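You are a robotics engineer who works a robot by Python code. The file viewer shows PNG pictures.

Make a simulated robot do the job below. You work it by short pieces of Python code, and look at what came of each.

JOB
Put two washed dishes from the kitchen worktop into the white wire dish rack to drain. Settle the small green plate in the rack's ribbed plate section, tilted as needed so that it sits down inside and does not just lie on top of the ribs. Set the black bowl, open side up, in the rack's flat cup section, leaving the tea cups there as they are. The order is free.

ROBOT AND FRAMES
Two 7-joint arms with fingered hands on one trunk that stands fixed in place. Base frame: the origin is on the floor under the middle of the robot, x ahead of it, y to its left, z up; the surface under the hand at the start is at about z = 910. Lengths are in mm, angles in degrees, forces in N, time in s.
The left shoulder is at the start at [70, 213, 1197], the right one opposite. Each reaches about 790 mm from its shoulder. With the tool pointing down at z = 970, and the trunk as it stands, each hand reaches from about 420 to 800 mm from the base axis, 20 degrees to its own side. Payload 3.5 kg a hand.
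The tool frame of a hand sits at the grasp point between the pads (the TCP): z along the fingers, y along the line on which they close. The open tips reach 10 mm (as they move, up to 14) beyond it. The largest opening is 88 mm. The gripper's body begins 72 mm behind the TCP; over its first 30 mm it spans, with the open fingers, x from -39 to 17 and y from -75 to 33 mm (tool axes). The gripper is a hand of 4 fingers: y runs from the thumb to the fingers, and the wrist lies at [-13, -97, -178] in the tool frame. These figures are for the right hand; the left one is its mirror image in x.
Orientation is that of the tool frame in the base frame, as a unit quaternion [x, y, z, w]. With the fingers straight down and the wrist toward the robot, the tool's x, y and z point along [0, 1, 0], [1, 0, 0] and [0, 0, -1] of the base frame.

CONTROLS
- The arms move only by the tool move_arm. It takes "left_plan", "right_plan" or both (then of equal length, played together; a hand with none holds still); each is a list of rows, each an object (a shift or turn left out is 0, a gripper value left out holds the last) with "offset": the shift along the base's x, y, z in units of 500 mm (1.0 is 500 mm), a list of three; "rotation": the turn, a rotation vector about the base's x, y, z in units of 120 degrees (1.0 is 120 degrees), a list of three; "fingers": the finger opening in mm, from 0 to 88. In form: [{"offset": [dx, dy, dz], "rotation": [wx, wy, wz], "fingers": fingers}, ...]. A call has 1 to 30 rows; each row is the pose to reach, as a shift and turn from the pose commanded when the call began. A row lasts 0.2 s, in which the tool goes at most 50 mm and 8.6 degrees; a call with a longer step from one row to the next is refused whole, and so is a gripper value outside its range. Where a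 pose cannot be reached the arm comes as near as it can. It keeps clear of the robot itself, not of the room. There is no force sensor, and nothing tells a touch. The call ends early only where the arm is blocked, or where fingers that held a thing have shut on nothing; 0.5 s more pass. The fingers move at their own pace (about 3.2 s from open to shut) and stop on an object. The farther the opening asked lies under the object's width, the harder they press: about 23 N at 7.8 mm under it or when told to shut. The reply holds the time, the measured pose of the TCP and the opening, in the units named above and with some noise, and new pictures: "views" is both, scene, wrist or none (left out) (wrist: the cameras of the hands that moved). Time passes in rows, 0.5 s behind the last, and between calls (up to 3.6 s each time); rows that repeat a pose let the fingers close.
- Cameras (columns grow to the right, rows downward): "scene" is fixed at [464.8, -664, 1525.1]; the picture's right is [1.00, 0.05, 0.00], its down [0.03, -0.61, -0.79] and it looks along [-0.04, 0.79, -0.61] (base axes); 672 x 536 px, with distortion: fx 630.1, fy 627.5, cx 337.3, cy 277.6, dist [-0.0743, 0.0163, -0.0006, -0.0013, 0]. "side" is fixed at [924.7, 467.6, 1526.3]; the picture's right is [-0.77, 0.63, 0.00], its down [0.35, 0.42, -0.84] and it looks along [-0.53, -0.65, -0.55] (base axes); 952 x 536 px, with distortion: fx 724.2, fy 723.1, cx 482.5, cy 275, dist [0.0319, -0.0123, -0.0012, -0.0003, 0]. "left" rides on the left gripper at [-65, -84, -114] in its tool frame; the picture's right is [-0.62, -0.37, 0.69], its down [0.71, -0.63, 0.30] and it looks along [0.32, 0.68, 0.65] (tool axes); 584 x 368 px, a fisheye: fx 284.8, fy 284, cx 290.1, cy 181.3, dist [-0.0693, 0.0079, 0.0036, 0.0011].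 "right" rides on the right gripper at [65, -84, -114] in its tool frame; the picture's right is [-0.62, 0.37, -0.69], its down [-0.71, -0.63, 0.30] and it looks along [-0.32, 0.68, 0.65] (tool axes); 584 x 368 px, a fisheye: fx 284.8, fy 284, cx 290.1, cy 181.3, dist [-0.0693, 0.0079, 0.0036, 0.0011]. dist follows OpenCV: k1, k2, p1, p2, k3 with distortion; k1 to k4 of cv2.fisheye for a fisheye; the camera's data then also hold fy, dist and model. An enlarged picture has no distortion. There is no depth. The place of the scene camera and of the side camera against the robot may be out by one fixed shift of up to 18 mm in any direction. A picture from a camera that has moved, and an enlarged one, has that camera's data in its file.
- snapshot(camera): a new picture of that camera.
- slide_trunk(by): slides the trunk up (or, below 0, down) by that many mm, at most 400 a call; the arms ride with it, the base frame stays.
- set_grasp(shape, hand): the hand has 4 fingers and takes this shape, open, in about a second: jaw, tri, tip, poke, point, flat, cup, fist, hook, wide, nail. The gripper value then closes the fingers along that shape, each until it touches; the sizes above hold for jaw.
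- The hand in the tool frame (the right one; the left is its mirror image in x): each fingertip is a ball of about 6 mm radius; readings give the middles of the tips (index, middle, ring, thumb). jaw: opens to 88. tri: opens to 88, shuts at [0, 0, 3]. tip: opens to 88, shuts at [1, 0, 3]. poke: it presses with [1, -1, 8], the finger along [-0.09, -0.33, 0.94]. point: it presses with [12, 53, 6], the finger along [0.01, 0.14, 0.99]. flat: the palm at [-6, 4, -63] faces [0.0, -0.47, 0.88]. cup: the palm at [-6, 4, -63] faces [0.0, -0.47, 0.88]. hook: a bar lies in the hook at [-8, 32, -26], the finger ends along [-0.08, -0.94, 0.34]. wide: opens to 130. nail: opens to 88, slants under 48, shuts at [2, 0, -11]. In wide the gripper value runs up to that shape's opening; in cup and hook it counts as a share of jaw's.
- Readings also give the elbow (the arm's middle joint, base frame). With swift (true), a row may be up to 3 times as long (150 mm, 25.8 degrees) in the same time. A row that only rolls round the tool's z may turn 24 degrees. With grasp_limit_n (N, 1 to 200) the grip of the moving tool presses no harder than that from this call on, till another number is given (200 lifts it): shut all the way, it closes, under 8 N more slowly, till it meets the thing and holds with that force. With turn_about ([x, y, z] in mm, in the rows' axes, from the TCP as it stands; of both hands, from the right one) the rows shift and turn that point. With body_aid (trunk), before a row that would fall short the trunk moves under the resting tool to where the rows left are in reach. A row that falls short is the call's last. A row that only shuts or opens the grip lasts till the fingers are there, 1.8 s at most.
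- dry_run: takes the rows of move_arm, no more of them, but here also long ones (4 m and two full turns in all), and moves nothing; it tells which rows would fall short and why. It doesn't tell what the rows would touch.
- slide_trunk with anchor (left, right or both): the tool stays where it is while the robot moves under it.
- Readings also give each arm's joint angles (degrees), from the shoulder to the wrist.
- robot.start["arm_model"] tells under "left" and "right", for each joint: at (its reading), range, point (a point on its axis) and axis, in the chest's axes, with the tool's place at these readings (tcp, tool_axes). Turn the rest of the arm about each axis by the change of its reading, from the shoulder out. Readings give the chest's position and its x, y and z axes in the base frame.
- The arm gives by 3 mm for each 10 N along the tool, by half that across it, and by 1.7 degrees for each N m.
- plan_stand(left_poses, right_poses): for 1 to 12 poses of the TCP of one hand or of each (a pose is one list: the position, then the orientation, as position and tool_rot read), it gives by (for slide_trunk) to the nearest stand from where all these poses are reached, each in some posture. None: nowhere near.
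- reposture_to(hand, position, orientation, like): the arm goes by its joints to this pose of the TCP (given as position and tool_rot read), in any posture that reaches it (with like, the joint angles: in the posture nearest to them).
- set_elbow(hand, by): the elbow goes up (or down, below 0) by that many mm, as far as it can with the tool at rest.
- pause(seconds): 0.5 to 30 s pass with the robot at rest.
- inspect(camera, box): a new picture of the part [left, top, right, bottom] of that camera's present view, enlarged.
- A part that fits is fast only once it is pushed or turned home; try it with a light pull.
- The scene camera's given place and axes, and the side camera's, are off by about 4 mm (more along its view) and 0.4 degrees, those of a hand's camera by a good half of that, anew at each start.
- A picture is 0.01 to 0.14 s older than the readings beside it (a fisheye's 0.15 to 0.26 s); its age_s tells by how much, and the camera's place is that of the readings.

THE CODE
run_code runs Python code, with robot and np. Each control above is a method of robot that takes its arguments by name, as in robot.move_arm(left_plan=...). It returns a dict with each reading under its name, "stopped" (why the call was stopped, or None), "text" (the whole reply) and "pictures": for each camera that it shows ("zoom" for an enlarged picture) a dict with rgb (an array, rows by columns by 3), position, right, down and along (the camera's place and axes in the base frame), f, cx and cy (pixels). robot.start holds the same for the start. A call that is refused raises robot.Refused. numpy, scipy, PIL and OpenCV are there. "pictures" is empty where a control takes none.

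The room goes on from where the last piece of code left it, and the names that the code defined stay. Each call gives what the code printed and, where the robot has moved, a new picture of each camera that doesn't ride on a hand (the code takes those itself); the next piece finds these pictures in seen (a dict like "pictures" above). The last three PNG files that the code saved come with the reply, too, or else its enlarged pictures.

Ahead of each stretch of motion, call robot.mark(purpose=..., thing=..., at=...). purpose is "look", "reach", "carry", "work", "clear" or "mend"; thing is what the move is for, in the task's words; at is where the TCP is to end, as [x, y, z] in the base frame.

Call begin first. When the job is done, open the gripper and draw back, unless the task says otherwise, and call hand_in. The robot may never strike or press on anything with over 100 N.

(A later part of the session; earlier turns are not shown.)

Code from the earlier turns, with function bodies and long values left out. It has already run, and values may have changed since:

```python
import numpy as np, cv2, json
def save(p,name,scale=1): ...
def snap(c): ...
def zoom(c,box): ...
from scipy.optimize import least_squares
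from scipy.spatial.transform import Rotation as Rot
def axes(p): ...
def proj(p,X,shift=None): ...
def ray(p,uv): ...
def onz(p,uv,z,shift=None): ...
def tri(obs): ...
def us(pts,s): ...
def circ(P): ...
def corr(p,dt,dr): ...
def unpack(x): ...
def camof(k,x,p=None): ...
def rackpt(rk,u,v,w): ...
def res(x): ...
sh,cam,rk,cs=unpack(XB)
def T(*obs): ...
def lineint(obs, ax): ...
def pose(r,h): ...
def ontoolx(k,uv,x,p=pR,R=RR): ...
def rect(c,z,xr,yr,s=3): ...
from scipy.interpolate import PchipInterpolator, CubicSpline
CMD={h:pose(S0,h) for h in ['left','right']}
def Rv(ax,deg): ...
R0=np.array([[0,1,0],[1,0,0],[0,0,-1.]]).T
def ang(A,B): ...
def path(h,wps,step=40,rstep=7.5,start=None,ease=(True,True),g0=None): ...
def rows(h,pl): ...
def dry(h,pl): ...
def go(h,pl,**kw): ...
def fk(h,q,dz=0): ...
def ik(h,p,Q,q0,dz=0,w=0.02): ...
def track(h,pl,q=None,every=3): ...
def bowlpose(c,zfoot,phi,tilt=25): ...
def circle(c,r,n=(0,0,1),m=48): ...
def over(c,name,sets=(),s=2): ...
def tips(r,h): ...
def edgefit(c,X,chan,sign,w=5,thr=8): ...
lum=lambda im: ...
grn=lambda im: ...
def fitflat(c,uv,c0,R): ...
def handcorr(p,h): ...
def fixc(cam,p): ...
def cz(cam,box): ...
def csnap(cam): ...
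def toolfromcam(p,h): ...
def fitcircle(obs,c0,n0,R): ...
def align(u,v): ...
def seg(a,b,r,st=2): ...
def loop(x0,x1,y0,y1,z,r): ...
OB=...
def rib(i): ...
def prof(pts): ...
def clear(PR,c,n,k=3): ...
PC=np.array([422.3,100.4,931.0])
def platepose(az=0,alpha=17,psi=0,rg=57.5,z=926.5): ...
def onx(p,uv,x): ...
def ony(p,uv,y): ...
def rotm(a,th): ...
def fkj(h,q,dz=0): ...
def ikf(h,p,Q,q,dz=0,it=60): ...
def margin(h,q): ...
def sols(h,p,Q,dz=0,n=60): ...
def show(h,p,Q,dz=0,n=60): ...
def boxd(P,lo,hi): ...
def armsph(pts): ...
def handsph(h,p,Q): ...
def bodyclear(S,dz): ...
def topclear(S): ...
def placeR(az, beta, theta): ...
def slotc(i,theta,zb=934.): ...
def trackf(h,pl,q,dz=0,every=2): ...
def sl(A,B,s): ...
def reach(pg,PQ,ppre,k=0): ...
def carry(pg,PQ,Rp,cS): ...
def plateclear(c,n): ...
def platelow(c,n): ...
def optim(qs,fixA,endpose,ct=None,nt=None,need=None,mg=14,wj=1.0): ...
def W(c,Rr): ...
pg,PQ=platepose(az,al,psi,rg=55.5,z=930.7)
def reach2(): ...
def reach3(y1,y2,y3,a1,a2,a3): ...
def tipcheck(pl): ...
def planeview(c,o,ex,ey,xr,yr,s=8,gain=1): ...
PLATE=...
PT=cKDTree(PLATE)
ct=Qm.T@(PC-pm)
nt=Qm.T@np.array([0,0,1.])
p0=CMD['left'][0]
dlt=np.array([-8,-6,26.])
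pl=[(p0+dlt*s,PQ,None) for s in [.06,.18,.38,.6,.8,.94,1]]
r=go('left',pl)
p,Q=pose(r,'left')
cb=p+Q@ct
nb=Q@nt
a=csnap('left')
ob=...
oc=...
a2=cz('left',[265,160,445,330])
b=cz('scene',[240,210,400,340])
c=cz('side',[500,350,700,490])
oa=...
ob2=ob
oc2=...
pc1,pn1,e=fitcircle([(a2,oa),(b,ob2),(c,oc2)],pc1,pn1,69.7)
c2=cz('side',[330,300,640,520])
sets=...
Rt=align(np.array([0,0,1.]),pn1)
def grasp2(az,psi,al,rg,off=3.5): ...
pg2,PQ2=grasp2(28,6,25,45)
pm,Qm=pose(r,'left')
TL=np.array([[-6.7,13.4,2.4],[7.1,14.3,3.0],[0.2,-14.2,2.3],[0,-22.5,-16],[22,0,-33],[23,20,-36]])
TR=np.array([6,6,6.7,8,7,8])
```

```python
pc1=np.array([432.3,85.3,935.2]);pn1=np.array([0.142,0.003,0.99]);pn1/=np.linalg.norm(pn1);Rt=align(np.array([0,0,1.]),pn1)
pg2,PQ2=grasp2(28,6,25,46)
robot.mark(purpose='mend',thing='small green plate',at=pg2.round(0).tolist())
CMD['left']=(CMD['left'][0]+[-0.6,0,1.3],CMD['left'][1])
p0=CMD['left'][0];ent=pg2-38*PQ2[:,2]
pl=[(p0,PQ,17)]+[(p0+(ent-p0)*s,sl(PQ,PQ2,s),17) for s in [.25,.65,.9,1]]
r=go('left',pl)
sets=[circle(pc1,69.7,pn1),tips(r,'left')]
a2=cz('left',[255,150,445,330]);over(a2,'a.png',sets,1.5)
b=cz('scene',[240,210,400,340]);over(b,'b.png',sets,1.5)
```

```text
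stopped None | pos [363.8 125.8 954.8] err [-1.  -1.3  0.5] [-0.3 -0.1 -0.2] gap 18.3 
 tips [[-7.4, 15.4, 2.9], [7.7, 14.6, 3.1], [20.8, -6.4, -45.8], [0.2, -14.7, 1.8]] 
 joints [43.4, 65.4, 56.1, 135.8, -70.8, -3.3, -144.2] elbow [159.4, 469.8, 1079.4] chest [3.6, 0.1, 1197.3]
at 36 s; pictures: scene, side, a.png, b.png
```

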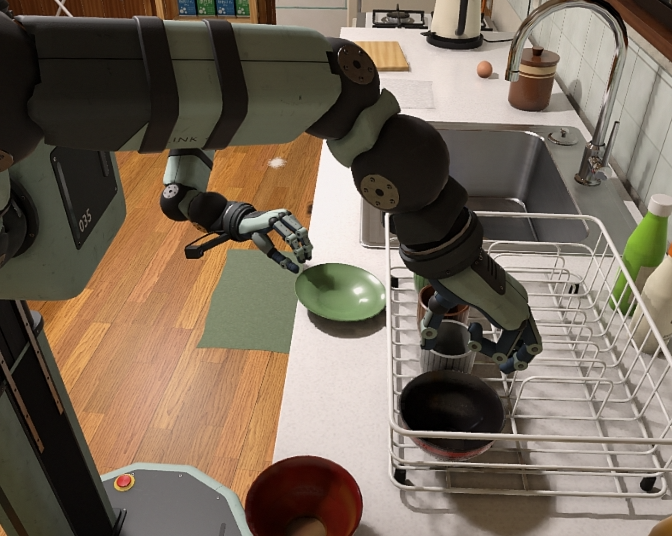

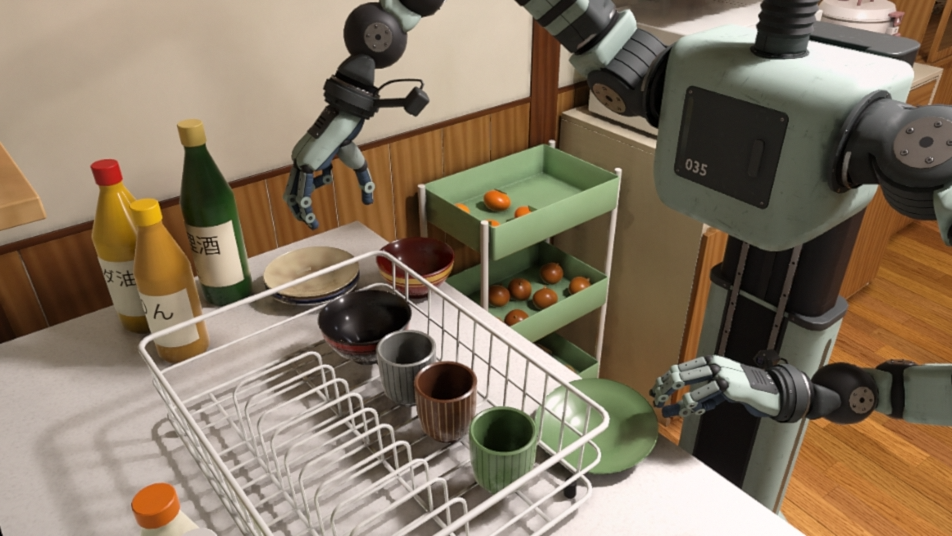

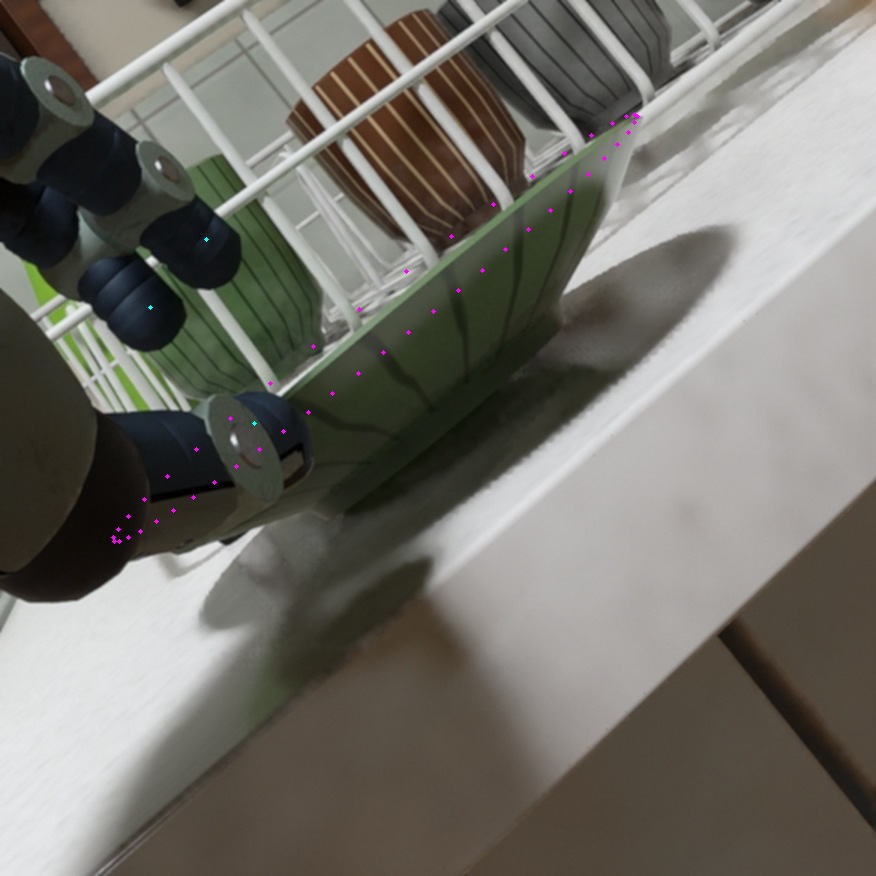

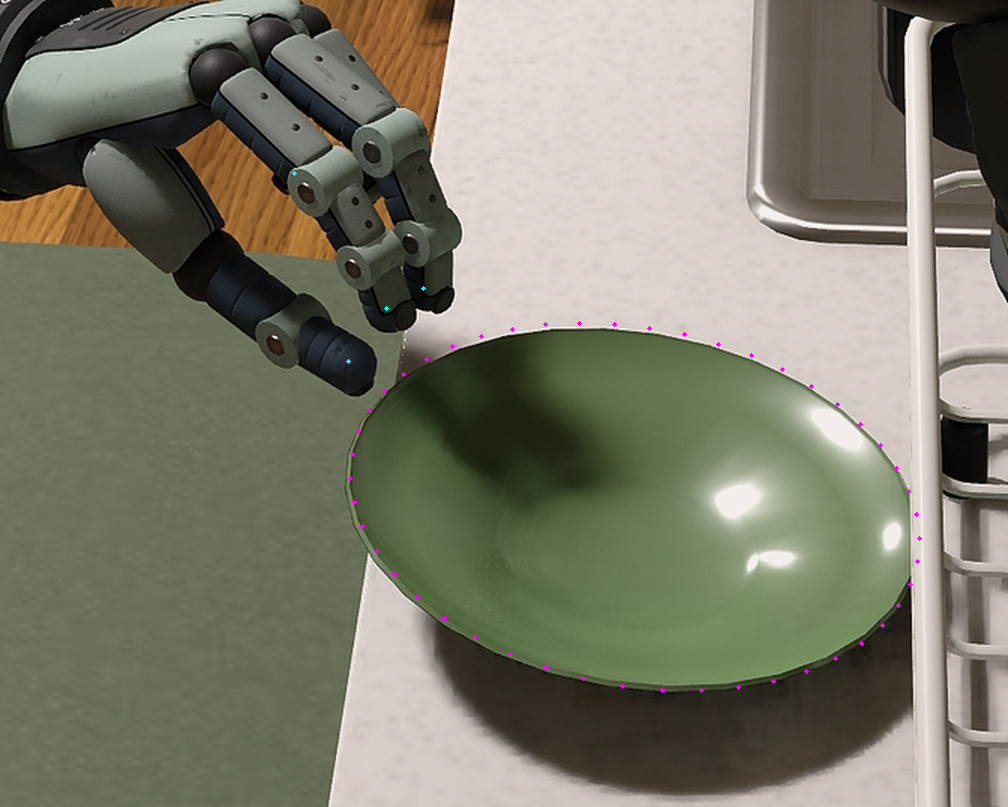

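```python
pl=[(pg2-d*PQ2[:,2]-e*PQ2[:,1],PQ2,None) for d,e in [(35,.8),(28,1.2),(19,1.2),(10,1),(4,.6),(1,.3),(0,.3)]]
pg2=pl[-1][0]
pl+=[(pg2,PQ2,0)]*4
r=go('left',pl,grasp_limit_n=12)
sets=[circle(pc1,69.7,pn1),tips(r,'left')]
V=tips(r,'left')-pc1;h=V@pn1;print(np.c_[np.sqrt((V**2).sum(1)-h*h),h])
a2=cz('left',[230,130,440,330]);over(a2,'a.png',sets,1.8)
b=cz('scene',[250,220,400,340]);over(b,'b.png',sets,1.5)
c=cz('side',[520,350,740,490]);over(c,'c.png',sets,1.3)
print(r['text'])
```

```text
stopped None | pos [390.6 107.1 933.7] err [ 0.1 -0.4 -0.6] [-0.4 -0.2 -0.2] gap 1.6 
 tips [[-5.8, 5.0, 3.2], [6.6, 4.5, 3.1], [21.0, -6.2, -50.4], [0.3, -6.6, 2.3]] 
 joints [42.9, 58.9, 60.4, 128.5, -70.2, 0.8, -141.0] elbow [178.2, 451.2, 1058.6] chest [3.3, 0.9, 1196.9]
[[ 42.55  -3.85]
 [ 41.63  -4.85]
 [ 96.22   6.94]
 [ 47.15 -14.31]]
clock: 39.8
left_position: [390.6, 107.1, 933.7]
left_tool_rot: [0.75, 0.442, 0.184, 0.457]
left_finger_gap: 1.6
left_shape: tri
left_fingertips: [[-5.8, 5.0, 3.2], [6.6, 4.5, 3.1], [21.0, -6.2, -50.4], [0.3, -6.6, 2.3]]
left_joint angles: [42.9, 58.9, 60.4, 128.5, -70.2, 0.8, -141.0]
left_elbow: [178.2, 451.2, 1058.6]
right_position: [560.0, -233.8, 1123.4]
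right_tool_rot: [0.751, 0.657, -0.034, -0.057]
right_finger_gap: 57.5
right_shape: tri
right_fingertips: [[7.0, 35.9, 2.9], [-6.9, 34.8, 3.0], [-21.4, -5.2, -47.6], [-0.4, -36.7, 1.9]]
right_joint angles: [145.0, 28.9, 37.3, 94.2, 51.4, -18.1, -21.3]
right_elbow: [242.3, -341.3, 1403.5]
left joints allow a turn about the tool's z of: [70.0, -60.0]
trunk travel left (down, up): [-761.0, 79.0]
chest position: [3.3, 0.9, 1196.9]
chest axes: [[1.0, 0.0, -0.0026], [0.0, 1.0, -0.0003], [0.0026, 0.0003, 1.0]]
at 40 s; pictures: scene, side, a.png, b.png, c.png
```

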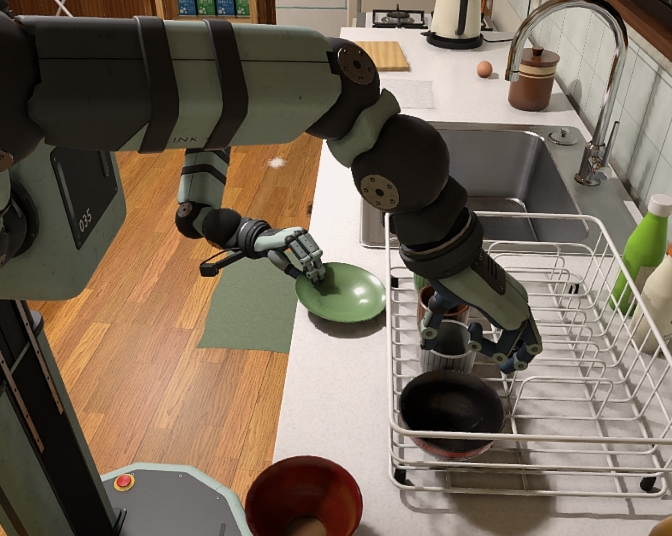

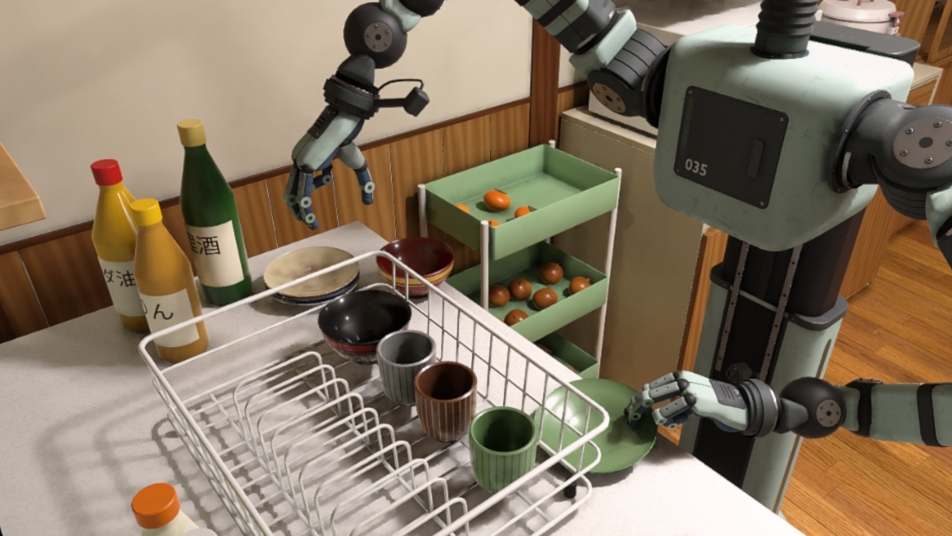

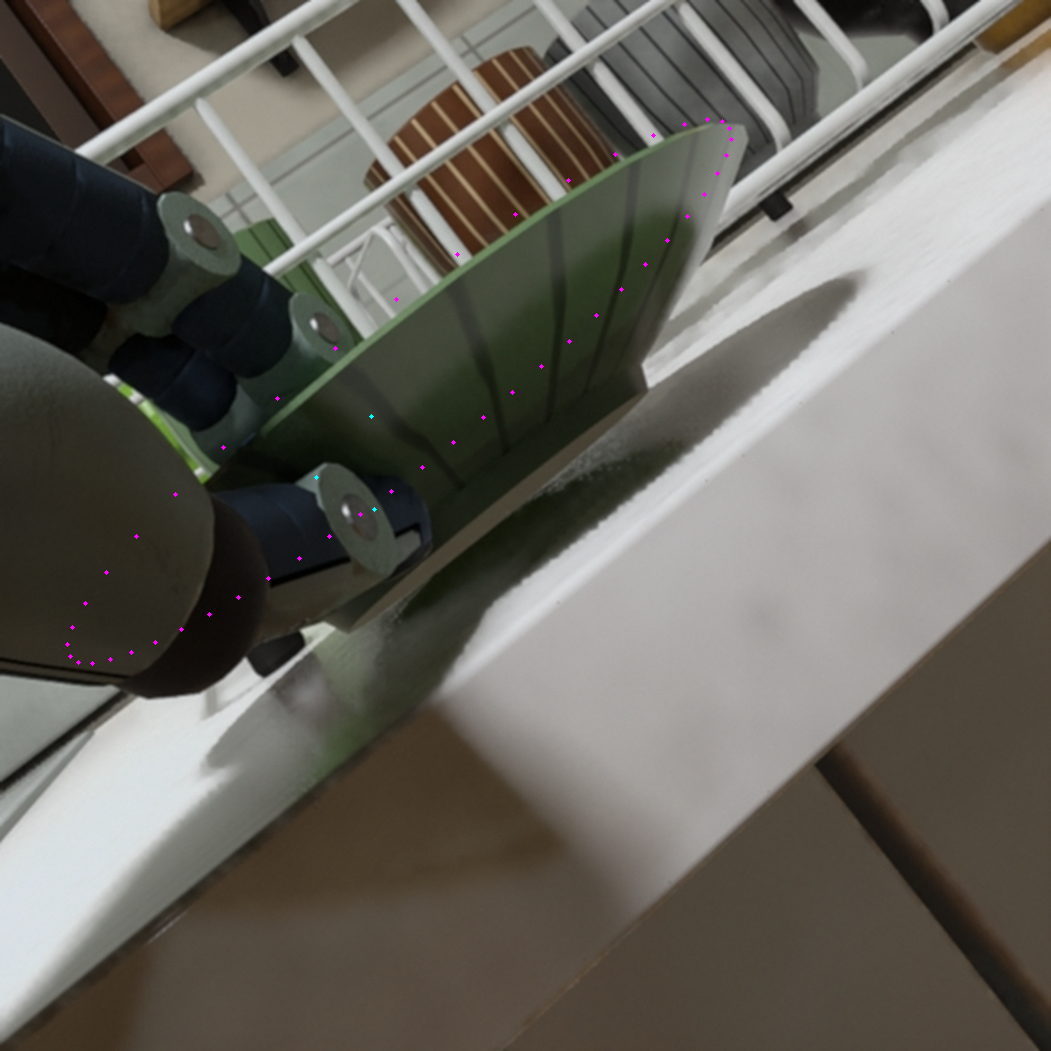

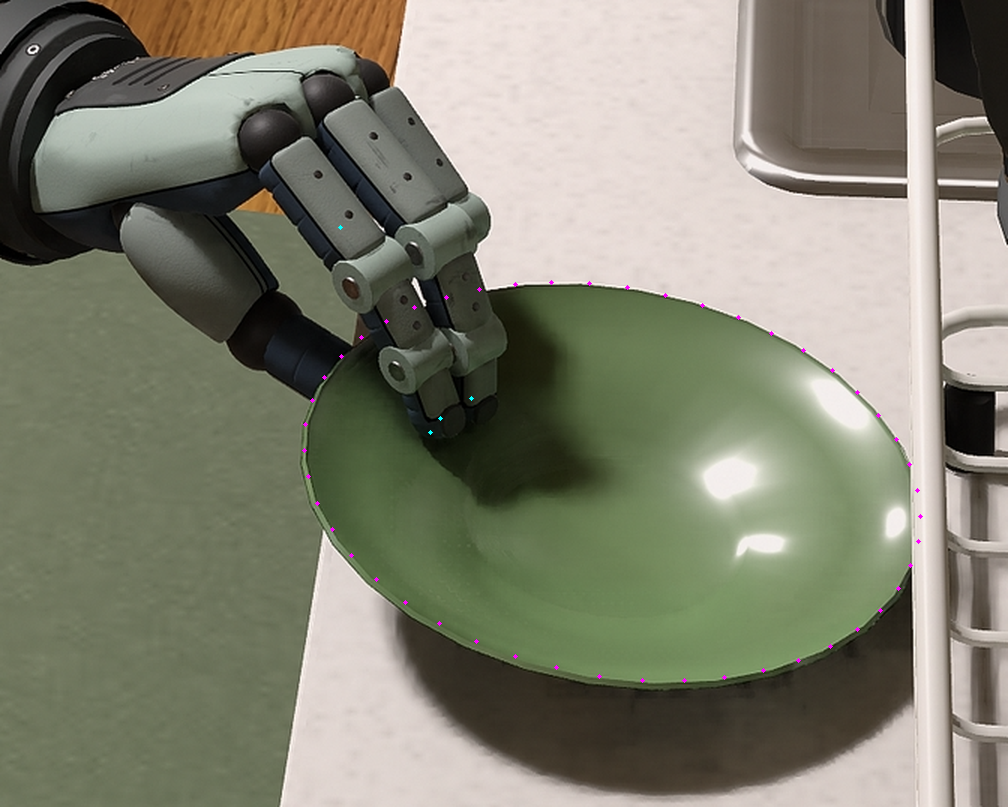

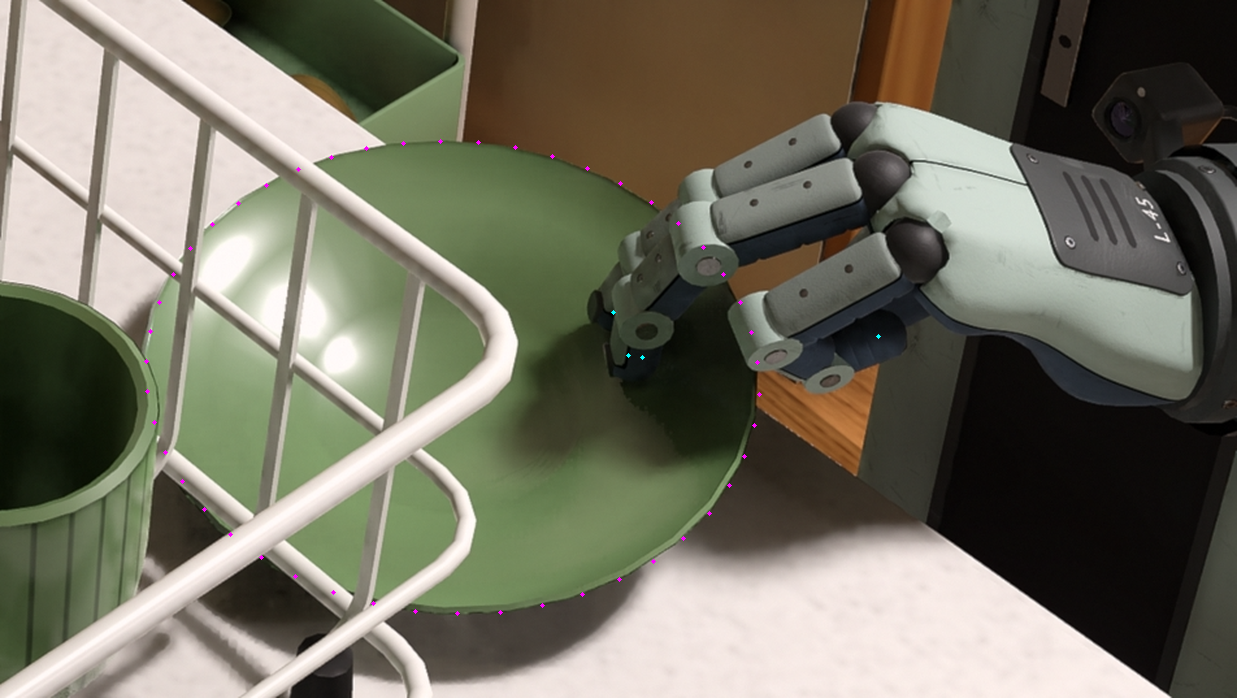

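```python
pm,Qm=pose(r,'left');ct=Qm.T@(pc1-pm);nt=Qm.T@pn1;ct0,nt0=ct.copy(),nt.copy()
p0=CMD['left'][0]
robot.mark(purpose='mend',thing='small green plate',at=(p0+[-26,-4,8]).round(0).tolist())
pl=[(p0+np.array(d),PQ2,None) for d in [(-1.5,0,0),(-5,0,.2),(-10,0,.5),(-16,-1,1.5),(-21,-2,3.5),(-24.5,-3,6),(-26,-4,8)]]
r=go('left',pl)
def platefit(views,c0,n0,w=(14,6,3)):
    c_,n_=np.array(c0),np.array(n0)
    for ww in w:
        obs=[]
        for v in views:
            uv=edgefit(v,circle(c_,69.7,n_,120),grn,-1,w=ww,thr=2.5)
            if len(uv)>5: obs.append((v,uv))
        c_,n_,e=fitcircle(obs,c_,n_,69.8)
    return c_,n_,e,[len(o[1]) for o in obs]
def look(r,bs,bd,bl=[230,130,440,330]):
    global a2,b,c
    p,Q=pose(r,'left');cb=p+Q@ct;nb=Q@nt
    a2=cz('left',bl) if bl else csnap('left');b=cz('scene',bs);c=cz('side',bd)
    cf,nf,e,k=platefit([b,c],cb,nb);print('pred',cb,nb,'fit',cf,nf.round(3).tolist(),round(e,2),k,'low',round(platelow(cf,nf),1),'\n in tool',Q.T@(cf-p),(Q.T@nf).round(3).tolist(),'was',ct,nt.round(3).tolist())
    V=tips(r,'left')-cf;h=V@nf;print(np.c_[np.sqrt((V**2).sum(1)-h*h),h].round(1).tolist())
    sets=[circle(cb,69.7,nb),circle(cf,69.7,nf)]
    over(a2,'a.png',sets,1.8);over(b,'b.png',sets,1.5);over(c,'c.png',sets,1.3);return cf,nf
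cf,nf=look(r,[235,215,395,340],[520,350,760,495])
```

```text
stopped None | pos [364.2 102.5 941.4] err [-0.3 -1.  -0.9] [-0.2 -0.  -0.3] gap 0.0 
 tips [[-7.9, 4.8, 3.6], [5.9, 4.0, 3.7], [21.0, -4.1, -55.5], [-1.4, -7.4, 2.0]] 
 joints [40.3, 59.3, 58.2, 133.4, -72.6, -1.2, -147.3] elbow [171.6, 455.6, 1052.0] chest [3.1, 1.0, 1196.9]
pred [405.85  80.59 942.71] [ 0.14 -0.    0.99] fit [407.07  81.4  937.88] [0.224, -0.029, 0.974] 0.28 [105, 88] low 910.4 
 in tool [ 6.24 22.45 41.87] [-0.026, 0.941, -0.338] was [ 4.29 26.08 38.96] [-0.047, 0.909, -0.415]
[[44.3, -3.3], [42.2, -4.4], [101.7, 7.6], [48.3, -14.4]]
at 42 s; pictures: scene, side, a.png, b.png, c.png
```

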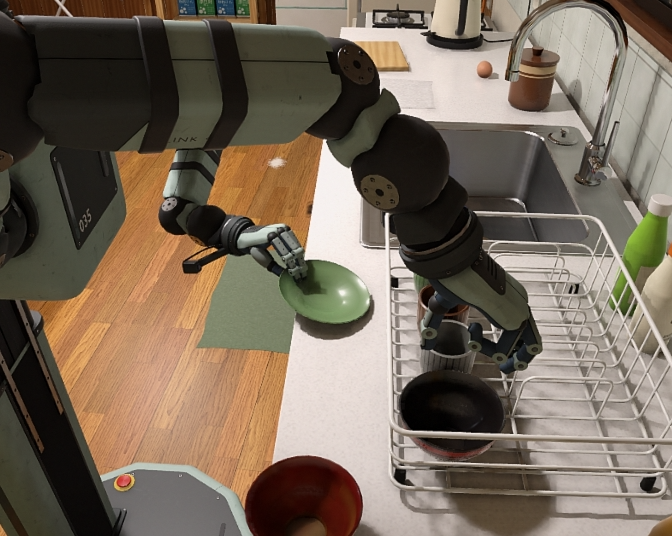

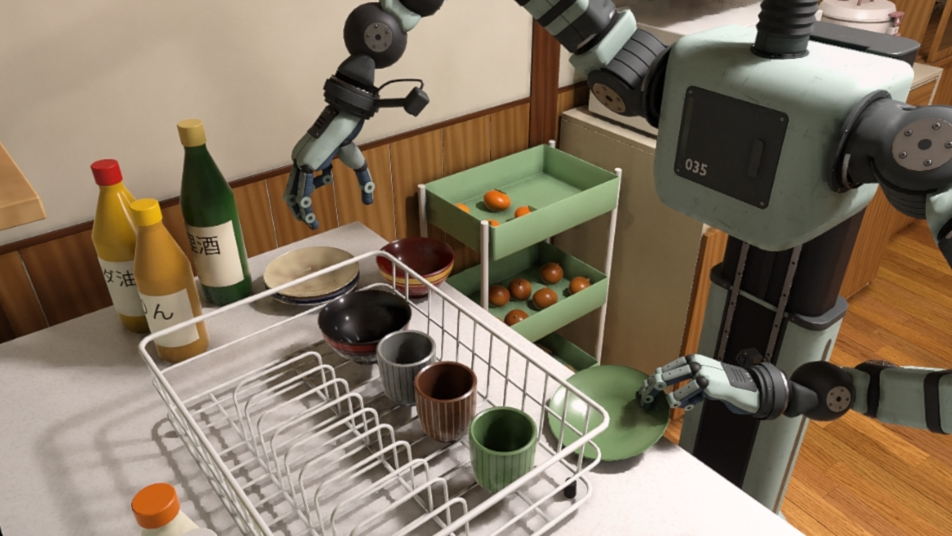

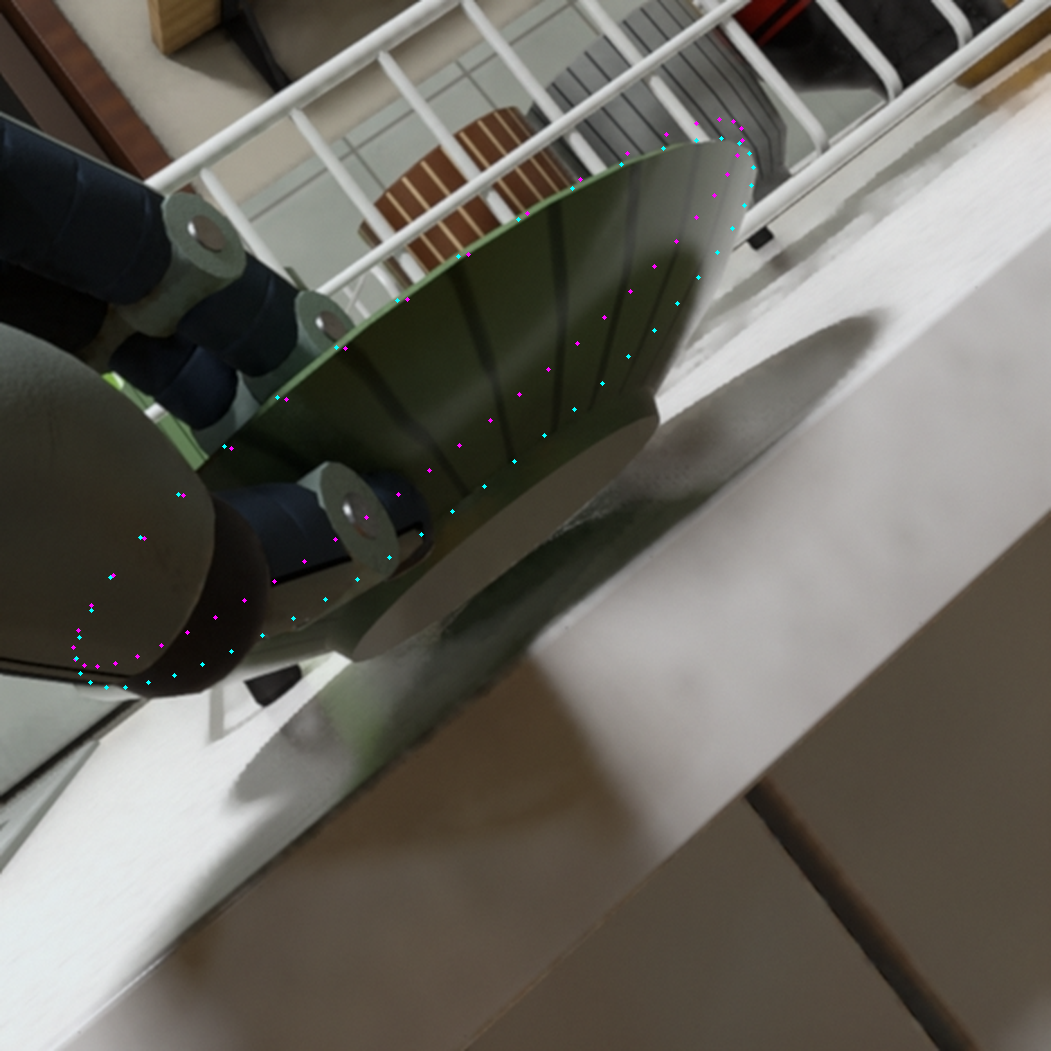

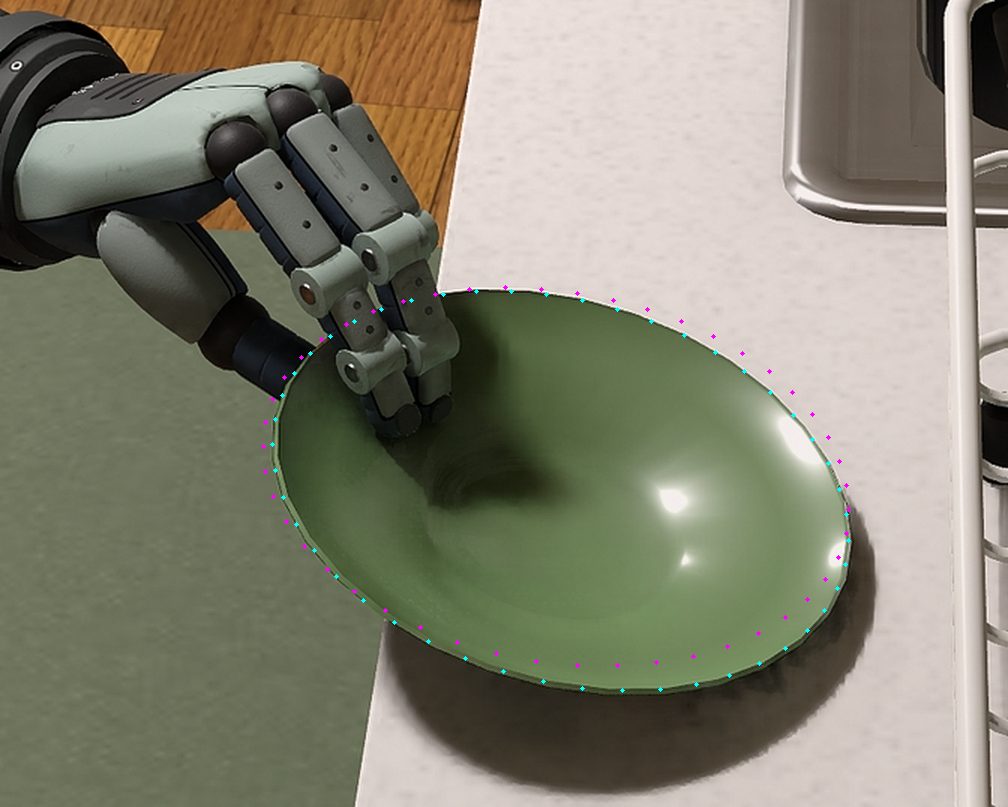

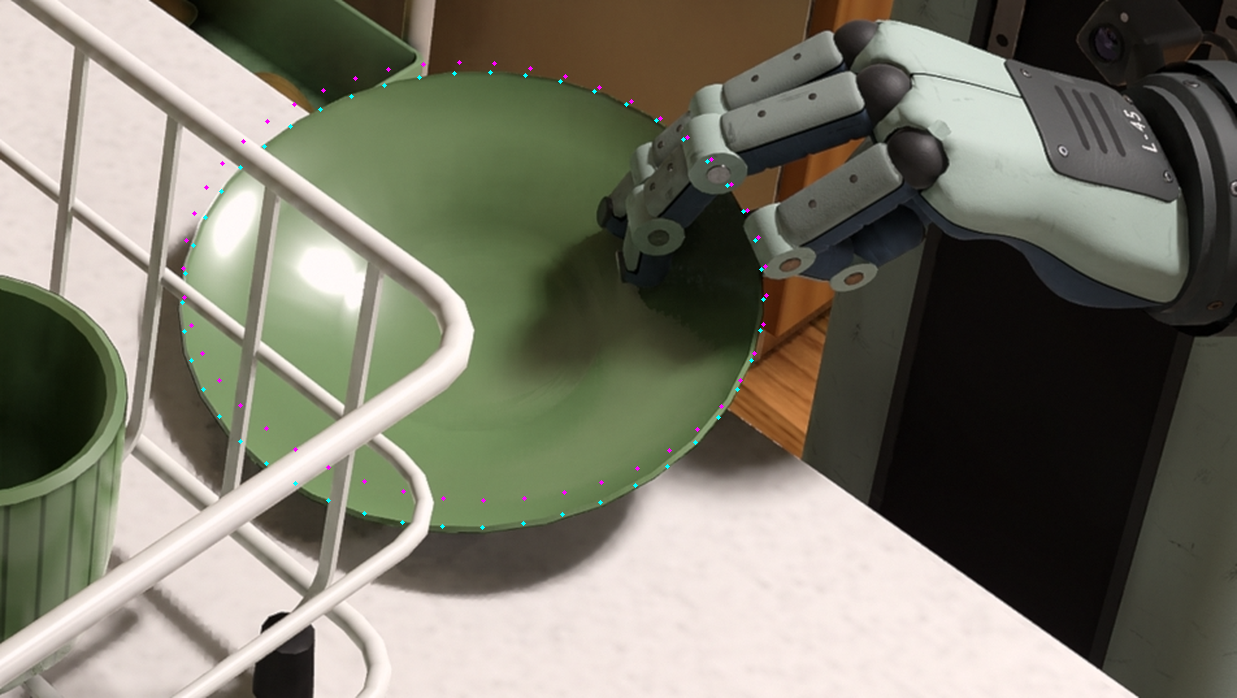

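```python
pm,Qm=pose(r,'left');ct=Qm.T@(cf-pm);nt=Qm.T@nf
def pframe(ct,nt,pt=np.array([-1,-1.5,2.8])):
    u=ct-pt;u=u-nt*(u@nt);u/=np.linalg.norm(u);return np.array([u,np.cross(nt,u),nt]).T   # plate axes in tool frame: pinch->centre, side, normal
Ft=pframe(ct,nt)
def Fw(tau,phi,de): return Rv('z',phi)@Rv('y',tau)@Rv('z',de)
def toolfor(c,F): Q=F@Ft.T;return np.array(c)-Q@ct,Q
e0=Rot.from_matrix(Qm@Ft).as_euler('ZYZ',degrees=True);print(e0)
qn=np.array(r['left_joint angles'])
def erect(K,N=14):
    K=np.array(K,float);f=PchipInterpolator(np.linspace(0,1,len(K)),K);o=[]
    for s in np.linspace(0,1,N+1):
        tau,phi,de,cx,cy=f(s);F=Fw(tau,phi,de);cz_=910.4-platelow(np.zeros(3),F[:,2]);o.append((np.array([cx,cy,cz_]),F))
    return o
def evalerect(o,pr=True):
    q=qn;ts=rs=0
    for i,(c_,F) in enumerate(o):
        p,Q=toolfor(c_,F);q,e,pts=ikf('left',p,Q,q);n=F[:,2];s=np.hypot(n[0],n[1]);hd=np.array([n[0],n[1],0])/s;dn=hd*n[2]-np.array([0,0,s]);j=(-PLATE[:,0]*s+PLATE[:,1]*n[2]).argmin();X=c_+PLATE[j,0]*dn+PLATE[j,1]*n
        if i: v=X-(o[i-1][0]+o[i-1][1]@F.T@(X-c_));rs+=v@hd;ts+=v@np.cross([0,0,1],hd)
        if pr and i%2==0: print(p.round(0),q.round(0),round(e,1),'cont',X[:2].round(0),'slip r,t',round(rs),round(ts),'xmax',round(circle(c_,69.7,n)[:,0].max()))
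    return q
for K in [[(e0[1],e0[0],e0[2],*cf[:2]),(27,-40,-5,408,62),(47,-60,3,410,42),(72,-70,8,412,15)],
          [(e0[1],e0[0],e0[2],*cf[:2]),(27,-42,-3,410,62),(47,-62,8,413,35),(72,-72,14,413,5)],
          [(e0[1],e0[0],e0[2],*cf[:2]),(25,-45,-8,410,75),(45,-68,2,411,52),(72,-76,10,410,20)]]:
    print();evalerect(erect(K))
```

```text
[ -7.37  13.05 -17.29]

[364. 102. 941.] [  41.   59.   58.  133.  -72.   -1. -146.] 0.0 cont [432.  78.] slip r,t 0 0 xmax 475
[369. 101. 948.] [  54.   68.   57.  134.  -54.    0. -134.] 0.0 cont [428.  64.] slip r,t 0 -11 xmax 474
[375.  97. 956.] [  66.   74.   58.  135.  -33.    2. -123.] 0.0 cont [423.  53.] slip r,t 2 -20 xmax 473
[381.  91. 968.] [  78.   75.   62.  135.  -13.    3. -112.] 0.0 cont [448.  14.] slip r,t 4 -32 xmax 473
[387.  82. 983.] [ 90.  72.  67. 135.   6.   3. -99.] 0.0 cont [439.   5.] slip r,t 5 -41 xmax 474
[392.  69. 997.] [ 99.  64.  70. 133.  22.   3. -88.] 0.0 cont [431.   0.] slip r,t 5 -47 xmax 475
[ 396.   53. 1010.] [107.  53.  73. 129.  34.  -0. -77.] 0.0 cont [424.  -3.] slip r,t 5 -52 xmax 477
[ 400.   33. 1020.] [114.  39.  74. 123.  45.  -6. -69.] 0.0 cont [419.  -4.] slip r,t 4 -55 xmax 478

[364. 102. 941.] [  41.   59.   58.  133.  -72.   -1. -146.] 0.0 cont [432.  78.] slip r,t 0 0 xmax 475
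[370. 102. 948.] [  54.   69.   57.  134.  -53.    0. -133.] 0.0 cont [429.  65.] slip r,t 1 -10 xmax 475
[377.  98. 956.] [  67.   74.   58.  135.  -32.    1. -123.] 0.0 cont [425.  53.] slip r,t 4 -19 xmax 475
[383.  89. 968.] [  78.   75.   62.  136.  -13.    5. -113.] 0.0 cont [449.  11.] slip r,t 8 -30 xmax 476
[388.  76. 983.] [  89.   71.   66.  136.    5.    8. -101.] 0.0 cont [440.  -1.] slip r,t 12 -38 xmax 478
[392.  60. 997.] [100.  62.  70. 136.  21.  10. -88.] 0.0 cont [432.  -8.] slip r,t 15 -44 xmax 479
[ 395.   42. 1009.] [108.  50.  73. 132.  35.   7. -76.] 0.0 cont [425. -13.] slip r,t 16 -49 xmax 479
[ 397.   22. 1019.] [115.  35.  74. 126.  46.   1. -67.] 0.0 cont [419. -14.] slip r,t 16 -53 xmax 480

[364. 102. 941.] [  41.   59.   58.  133.  -72.   -1. -146.] 0.0 cont [432.  78.] slip r,t 0 0 xmax 475
[373. 111. 947.] [  57.   71.   56.  131.  -49.   -6. -128.] 0.0 cont [430.  70.] slip r,t 0 -7 xmax 476
[381. 113. 954.] [  70.   76.   59.  128.  -28.  -12. -116.] 0.0 cont [425.  63.] slip r,t 0 -13 xmax 476
[388. 109. 964.] [  80.   76.   62.  126.  -10.  -15. -109.] 0.0 cont [446.  23.] slip r,t 2 -21 xmax 477
[394.  98. 979.] [  90.   72.   66.  126.    6.  -15. -103.] 0.0 cont [435.  12.] slip r,t 5 -31 xmax 478
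[397.  82. 994.] [ 99.  65.  69. 127.  20. -11. -96.] 0.0 cont [427.   5.] slip r,t 8 -36 xmax 478
[ 398.   62. 1008.] [107.  54.  71. 126.  32.  -8. -86.] 0.0 cont [420.   2.] slip r,t 9 -39 xmax 478
[ 398.   39. 1020.] [114.  40.  73. 123.  44.  -8. -75.] 0.0 cont [415.   0.] slip r,t 9 -40 xmax 478
at 42 s; pictures: none, as the robot has not moved
```

```python
def mk(x): return [(e0[1],e0[0],e0[2],*cf[:2]),(28,*x[0:4]),(49,*x[4:8]),(72,*x[8:12])]
def fe(x):
    o=erect(mk(x),10);q=qn;out=[]
    for i,(c_,F) in enumerate(o):
        p,Q=toolfor(c_,F);q,e,pts=ikf('left',p,Q,q);n=F[:,2];s=np.hypot(n[0],n[1]);hd=np.array([n[0],n[1],0])/s;dn=hd*n[2]-np.array([0,0,s]);j=(-PLATE[:,0]*s+PLATE[:,1]*n[2]).argmin();X=c_+PLATE[j,0]*dn+PLATE[j,1]*n
        if i:
            v=X-(o[i-1][0]+o[i-1][1]@F.T@(X-c_))
            out+=[v@np.cross([0,0,1],hd)/1.5,v@hd/5,max(0,q[3]-136),max(0,q[1]-77),max(0,c_[0]+69.7*np.sqrt(1-n[0]**2)-477),ang(F,o[i-1][1])/5,e,max(0,403-c_[0])]
    return np.r_[out,(x[9]-5)/4]
x0=np.array([-40,-5,410,75,-60,2,412,58,-70,8,412,35.])
s=least_squares(fe,x0,diff_step=None,max_nfev=25,jac=lambda x:np.array([(fe(x+d)-fe(x-d))/1. for d in np.eye(12)*.5]).T)
K=mk(s.x);print(np.round(K));o=erect(K);evalerect(o)
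wp=[toolfor(c_,F) for c_,F in erect(K,12)[1:]]
CMD['left']=(CMD['left'][0]+[-0.3,-0.8,-0.7],CMD['left'][1])
ple=[(p,Q,None) for p,Q,g in path('left',wp,step=20,rstep=4.5)];print(len(ple));dry('left',ple);
```

```text
[[ 13.  -7. -17. 407.  81.]
 [ 28. -26. -16. 414.  80.]
 [ 49. -32. -13. 423.  75.]
 [ 72. -36.   2. 432.  49.]]
[364. 102. 941.] [  41.   59.   58.  133.  -72.   -1. -146.] 0.0 cont [432.  78.] slip r,t 0 0 xmax 475
[371. 108. 948.] [  53.   69.   57.  134.  -54.   -0. -132.] 0.0 cont [431.  74.] slip r,t 0 -4 xmax 476
[379. 111. 956.] [  65.   76.   58.  135.  -36.    1. -119.] 0.0 cont [430.  72.] slip r,t 0 -6 xmax 477
[386. 111. 969.] [  75.   79.   62.  136.  -17.    5. -106.] 0.0 cont [467.  52.] slip r,t -1 -8 xmax 477
[394. 107. 984.] [ 86.  78.  68. 137.   3.   8. -89.] 0.0 cont [464.  51.] slip r,t -4 -9 xmax 477
[403. 101. 998.] [ 96.  72.  72. 135.  21.   9. -72.] 0.0 cont [460.  50.] slip r,t -7 -9 xmax 477
[ 409.   85. 1011.] [105.  60.  75. 134.  38.  10. -55.] 0.0 cont [455.  45.] slip r,t -8 -9 xmax 477
[ 415.   61. 1020.] [113.  43.  77. 129.  54.   8. -38.] 0.0 cont [449.  37.] slip r,t -8 -9 xmax 477
19
every row is in reach
left fingertips at the last pose, as now bent (base frame): [[414.0, 52.0, 1018.0], [421.0, 63.0, 1017.0], [430.0, 85.0, 1073.0], [408.0, 65.0, 1019.0]]
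at 42 s; pictures: scene, side
```

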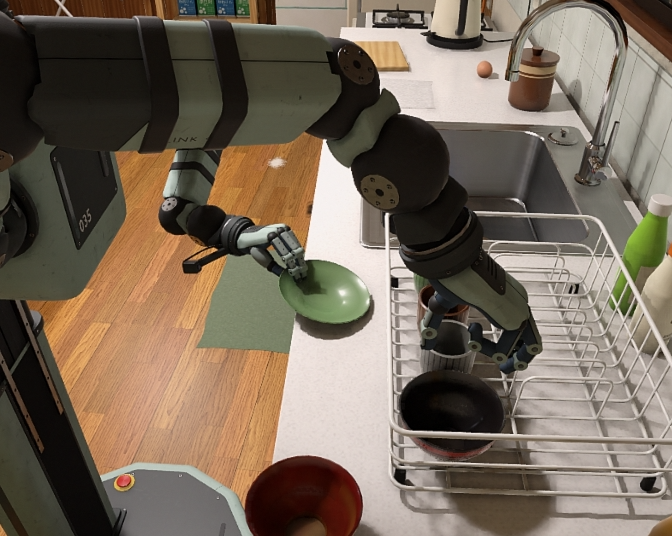

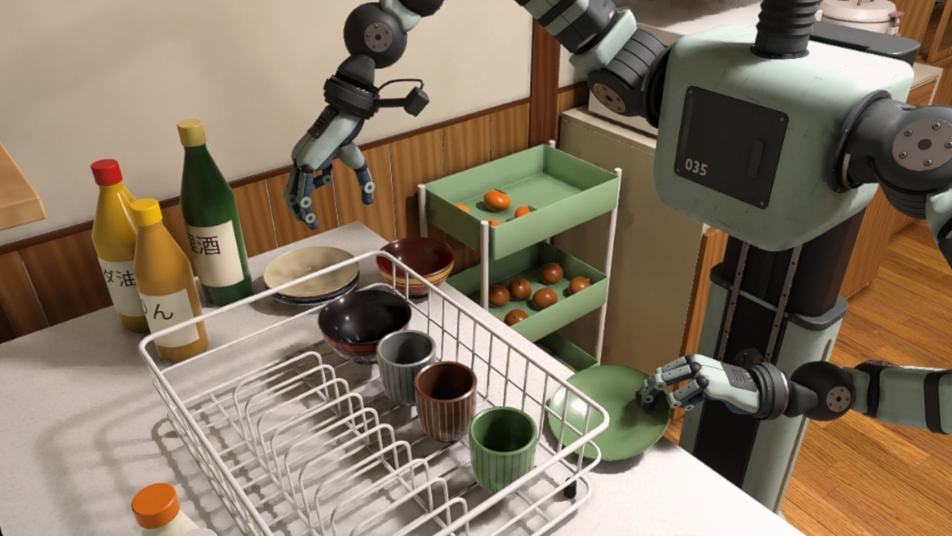

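```python
robot.mark(purpose='carry',thing='small green plate',at=[680,75,1045])
ple=[(p,Q,None) for p,Q,g in path('left',wp[:6],step=20,rstep=4.8)];print(len(ple))
r=go('left',ple)
cf,nf=look(r,[245,200,405,340],[490,320,750,490])
```

```text
10
stopped None | pos [389.6 110.2 977.3] err [-0.7  0.8  0.5] [-0.1  0.   0.2] gap 0.3 
 tips [[-7.9, 4.8, 3.6], [6.6, 3.3, 3.3], [20.8, -3.0, -55.2], [-0.3, -6.9, 1.8]] 
 joints [81.3, 79.7, 64.6, 137.7, -7.2, 7.3, -98.1] elbow [147.7, 500.3, 1174.2] chest [3.3, 1.3, 1196.9]
pred [417.94  78.86 954.7 ] [ 0.54 -0.3   0.79] fit [418.31  80.21 953.22] [0.575, -0.299, 0.762] 0.32 [87, 74] low 907.1 
 in tool [ 7.78 21.19 42.35] [0.011, 0.951, -0.31] was [ 6.24 22.45 41.87] [-0.026, 0.941, -0.338]
[[44.7, -3.8], [42.7, -4.9], [101.1, 7.3], [47.9, -14.3]]
at 44 s; pictures: scene, side, a.png, b.png, c.png
```

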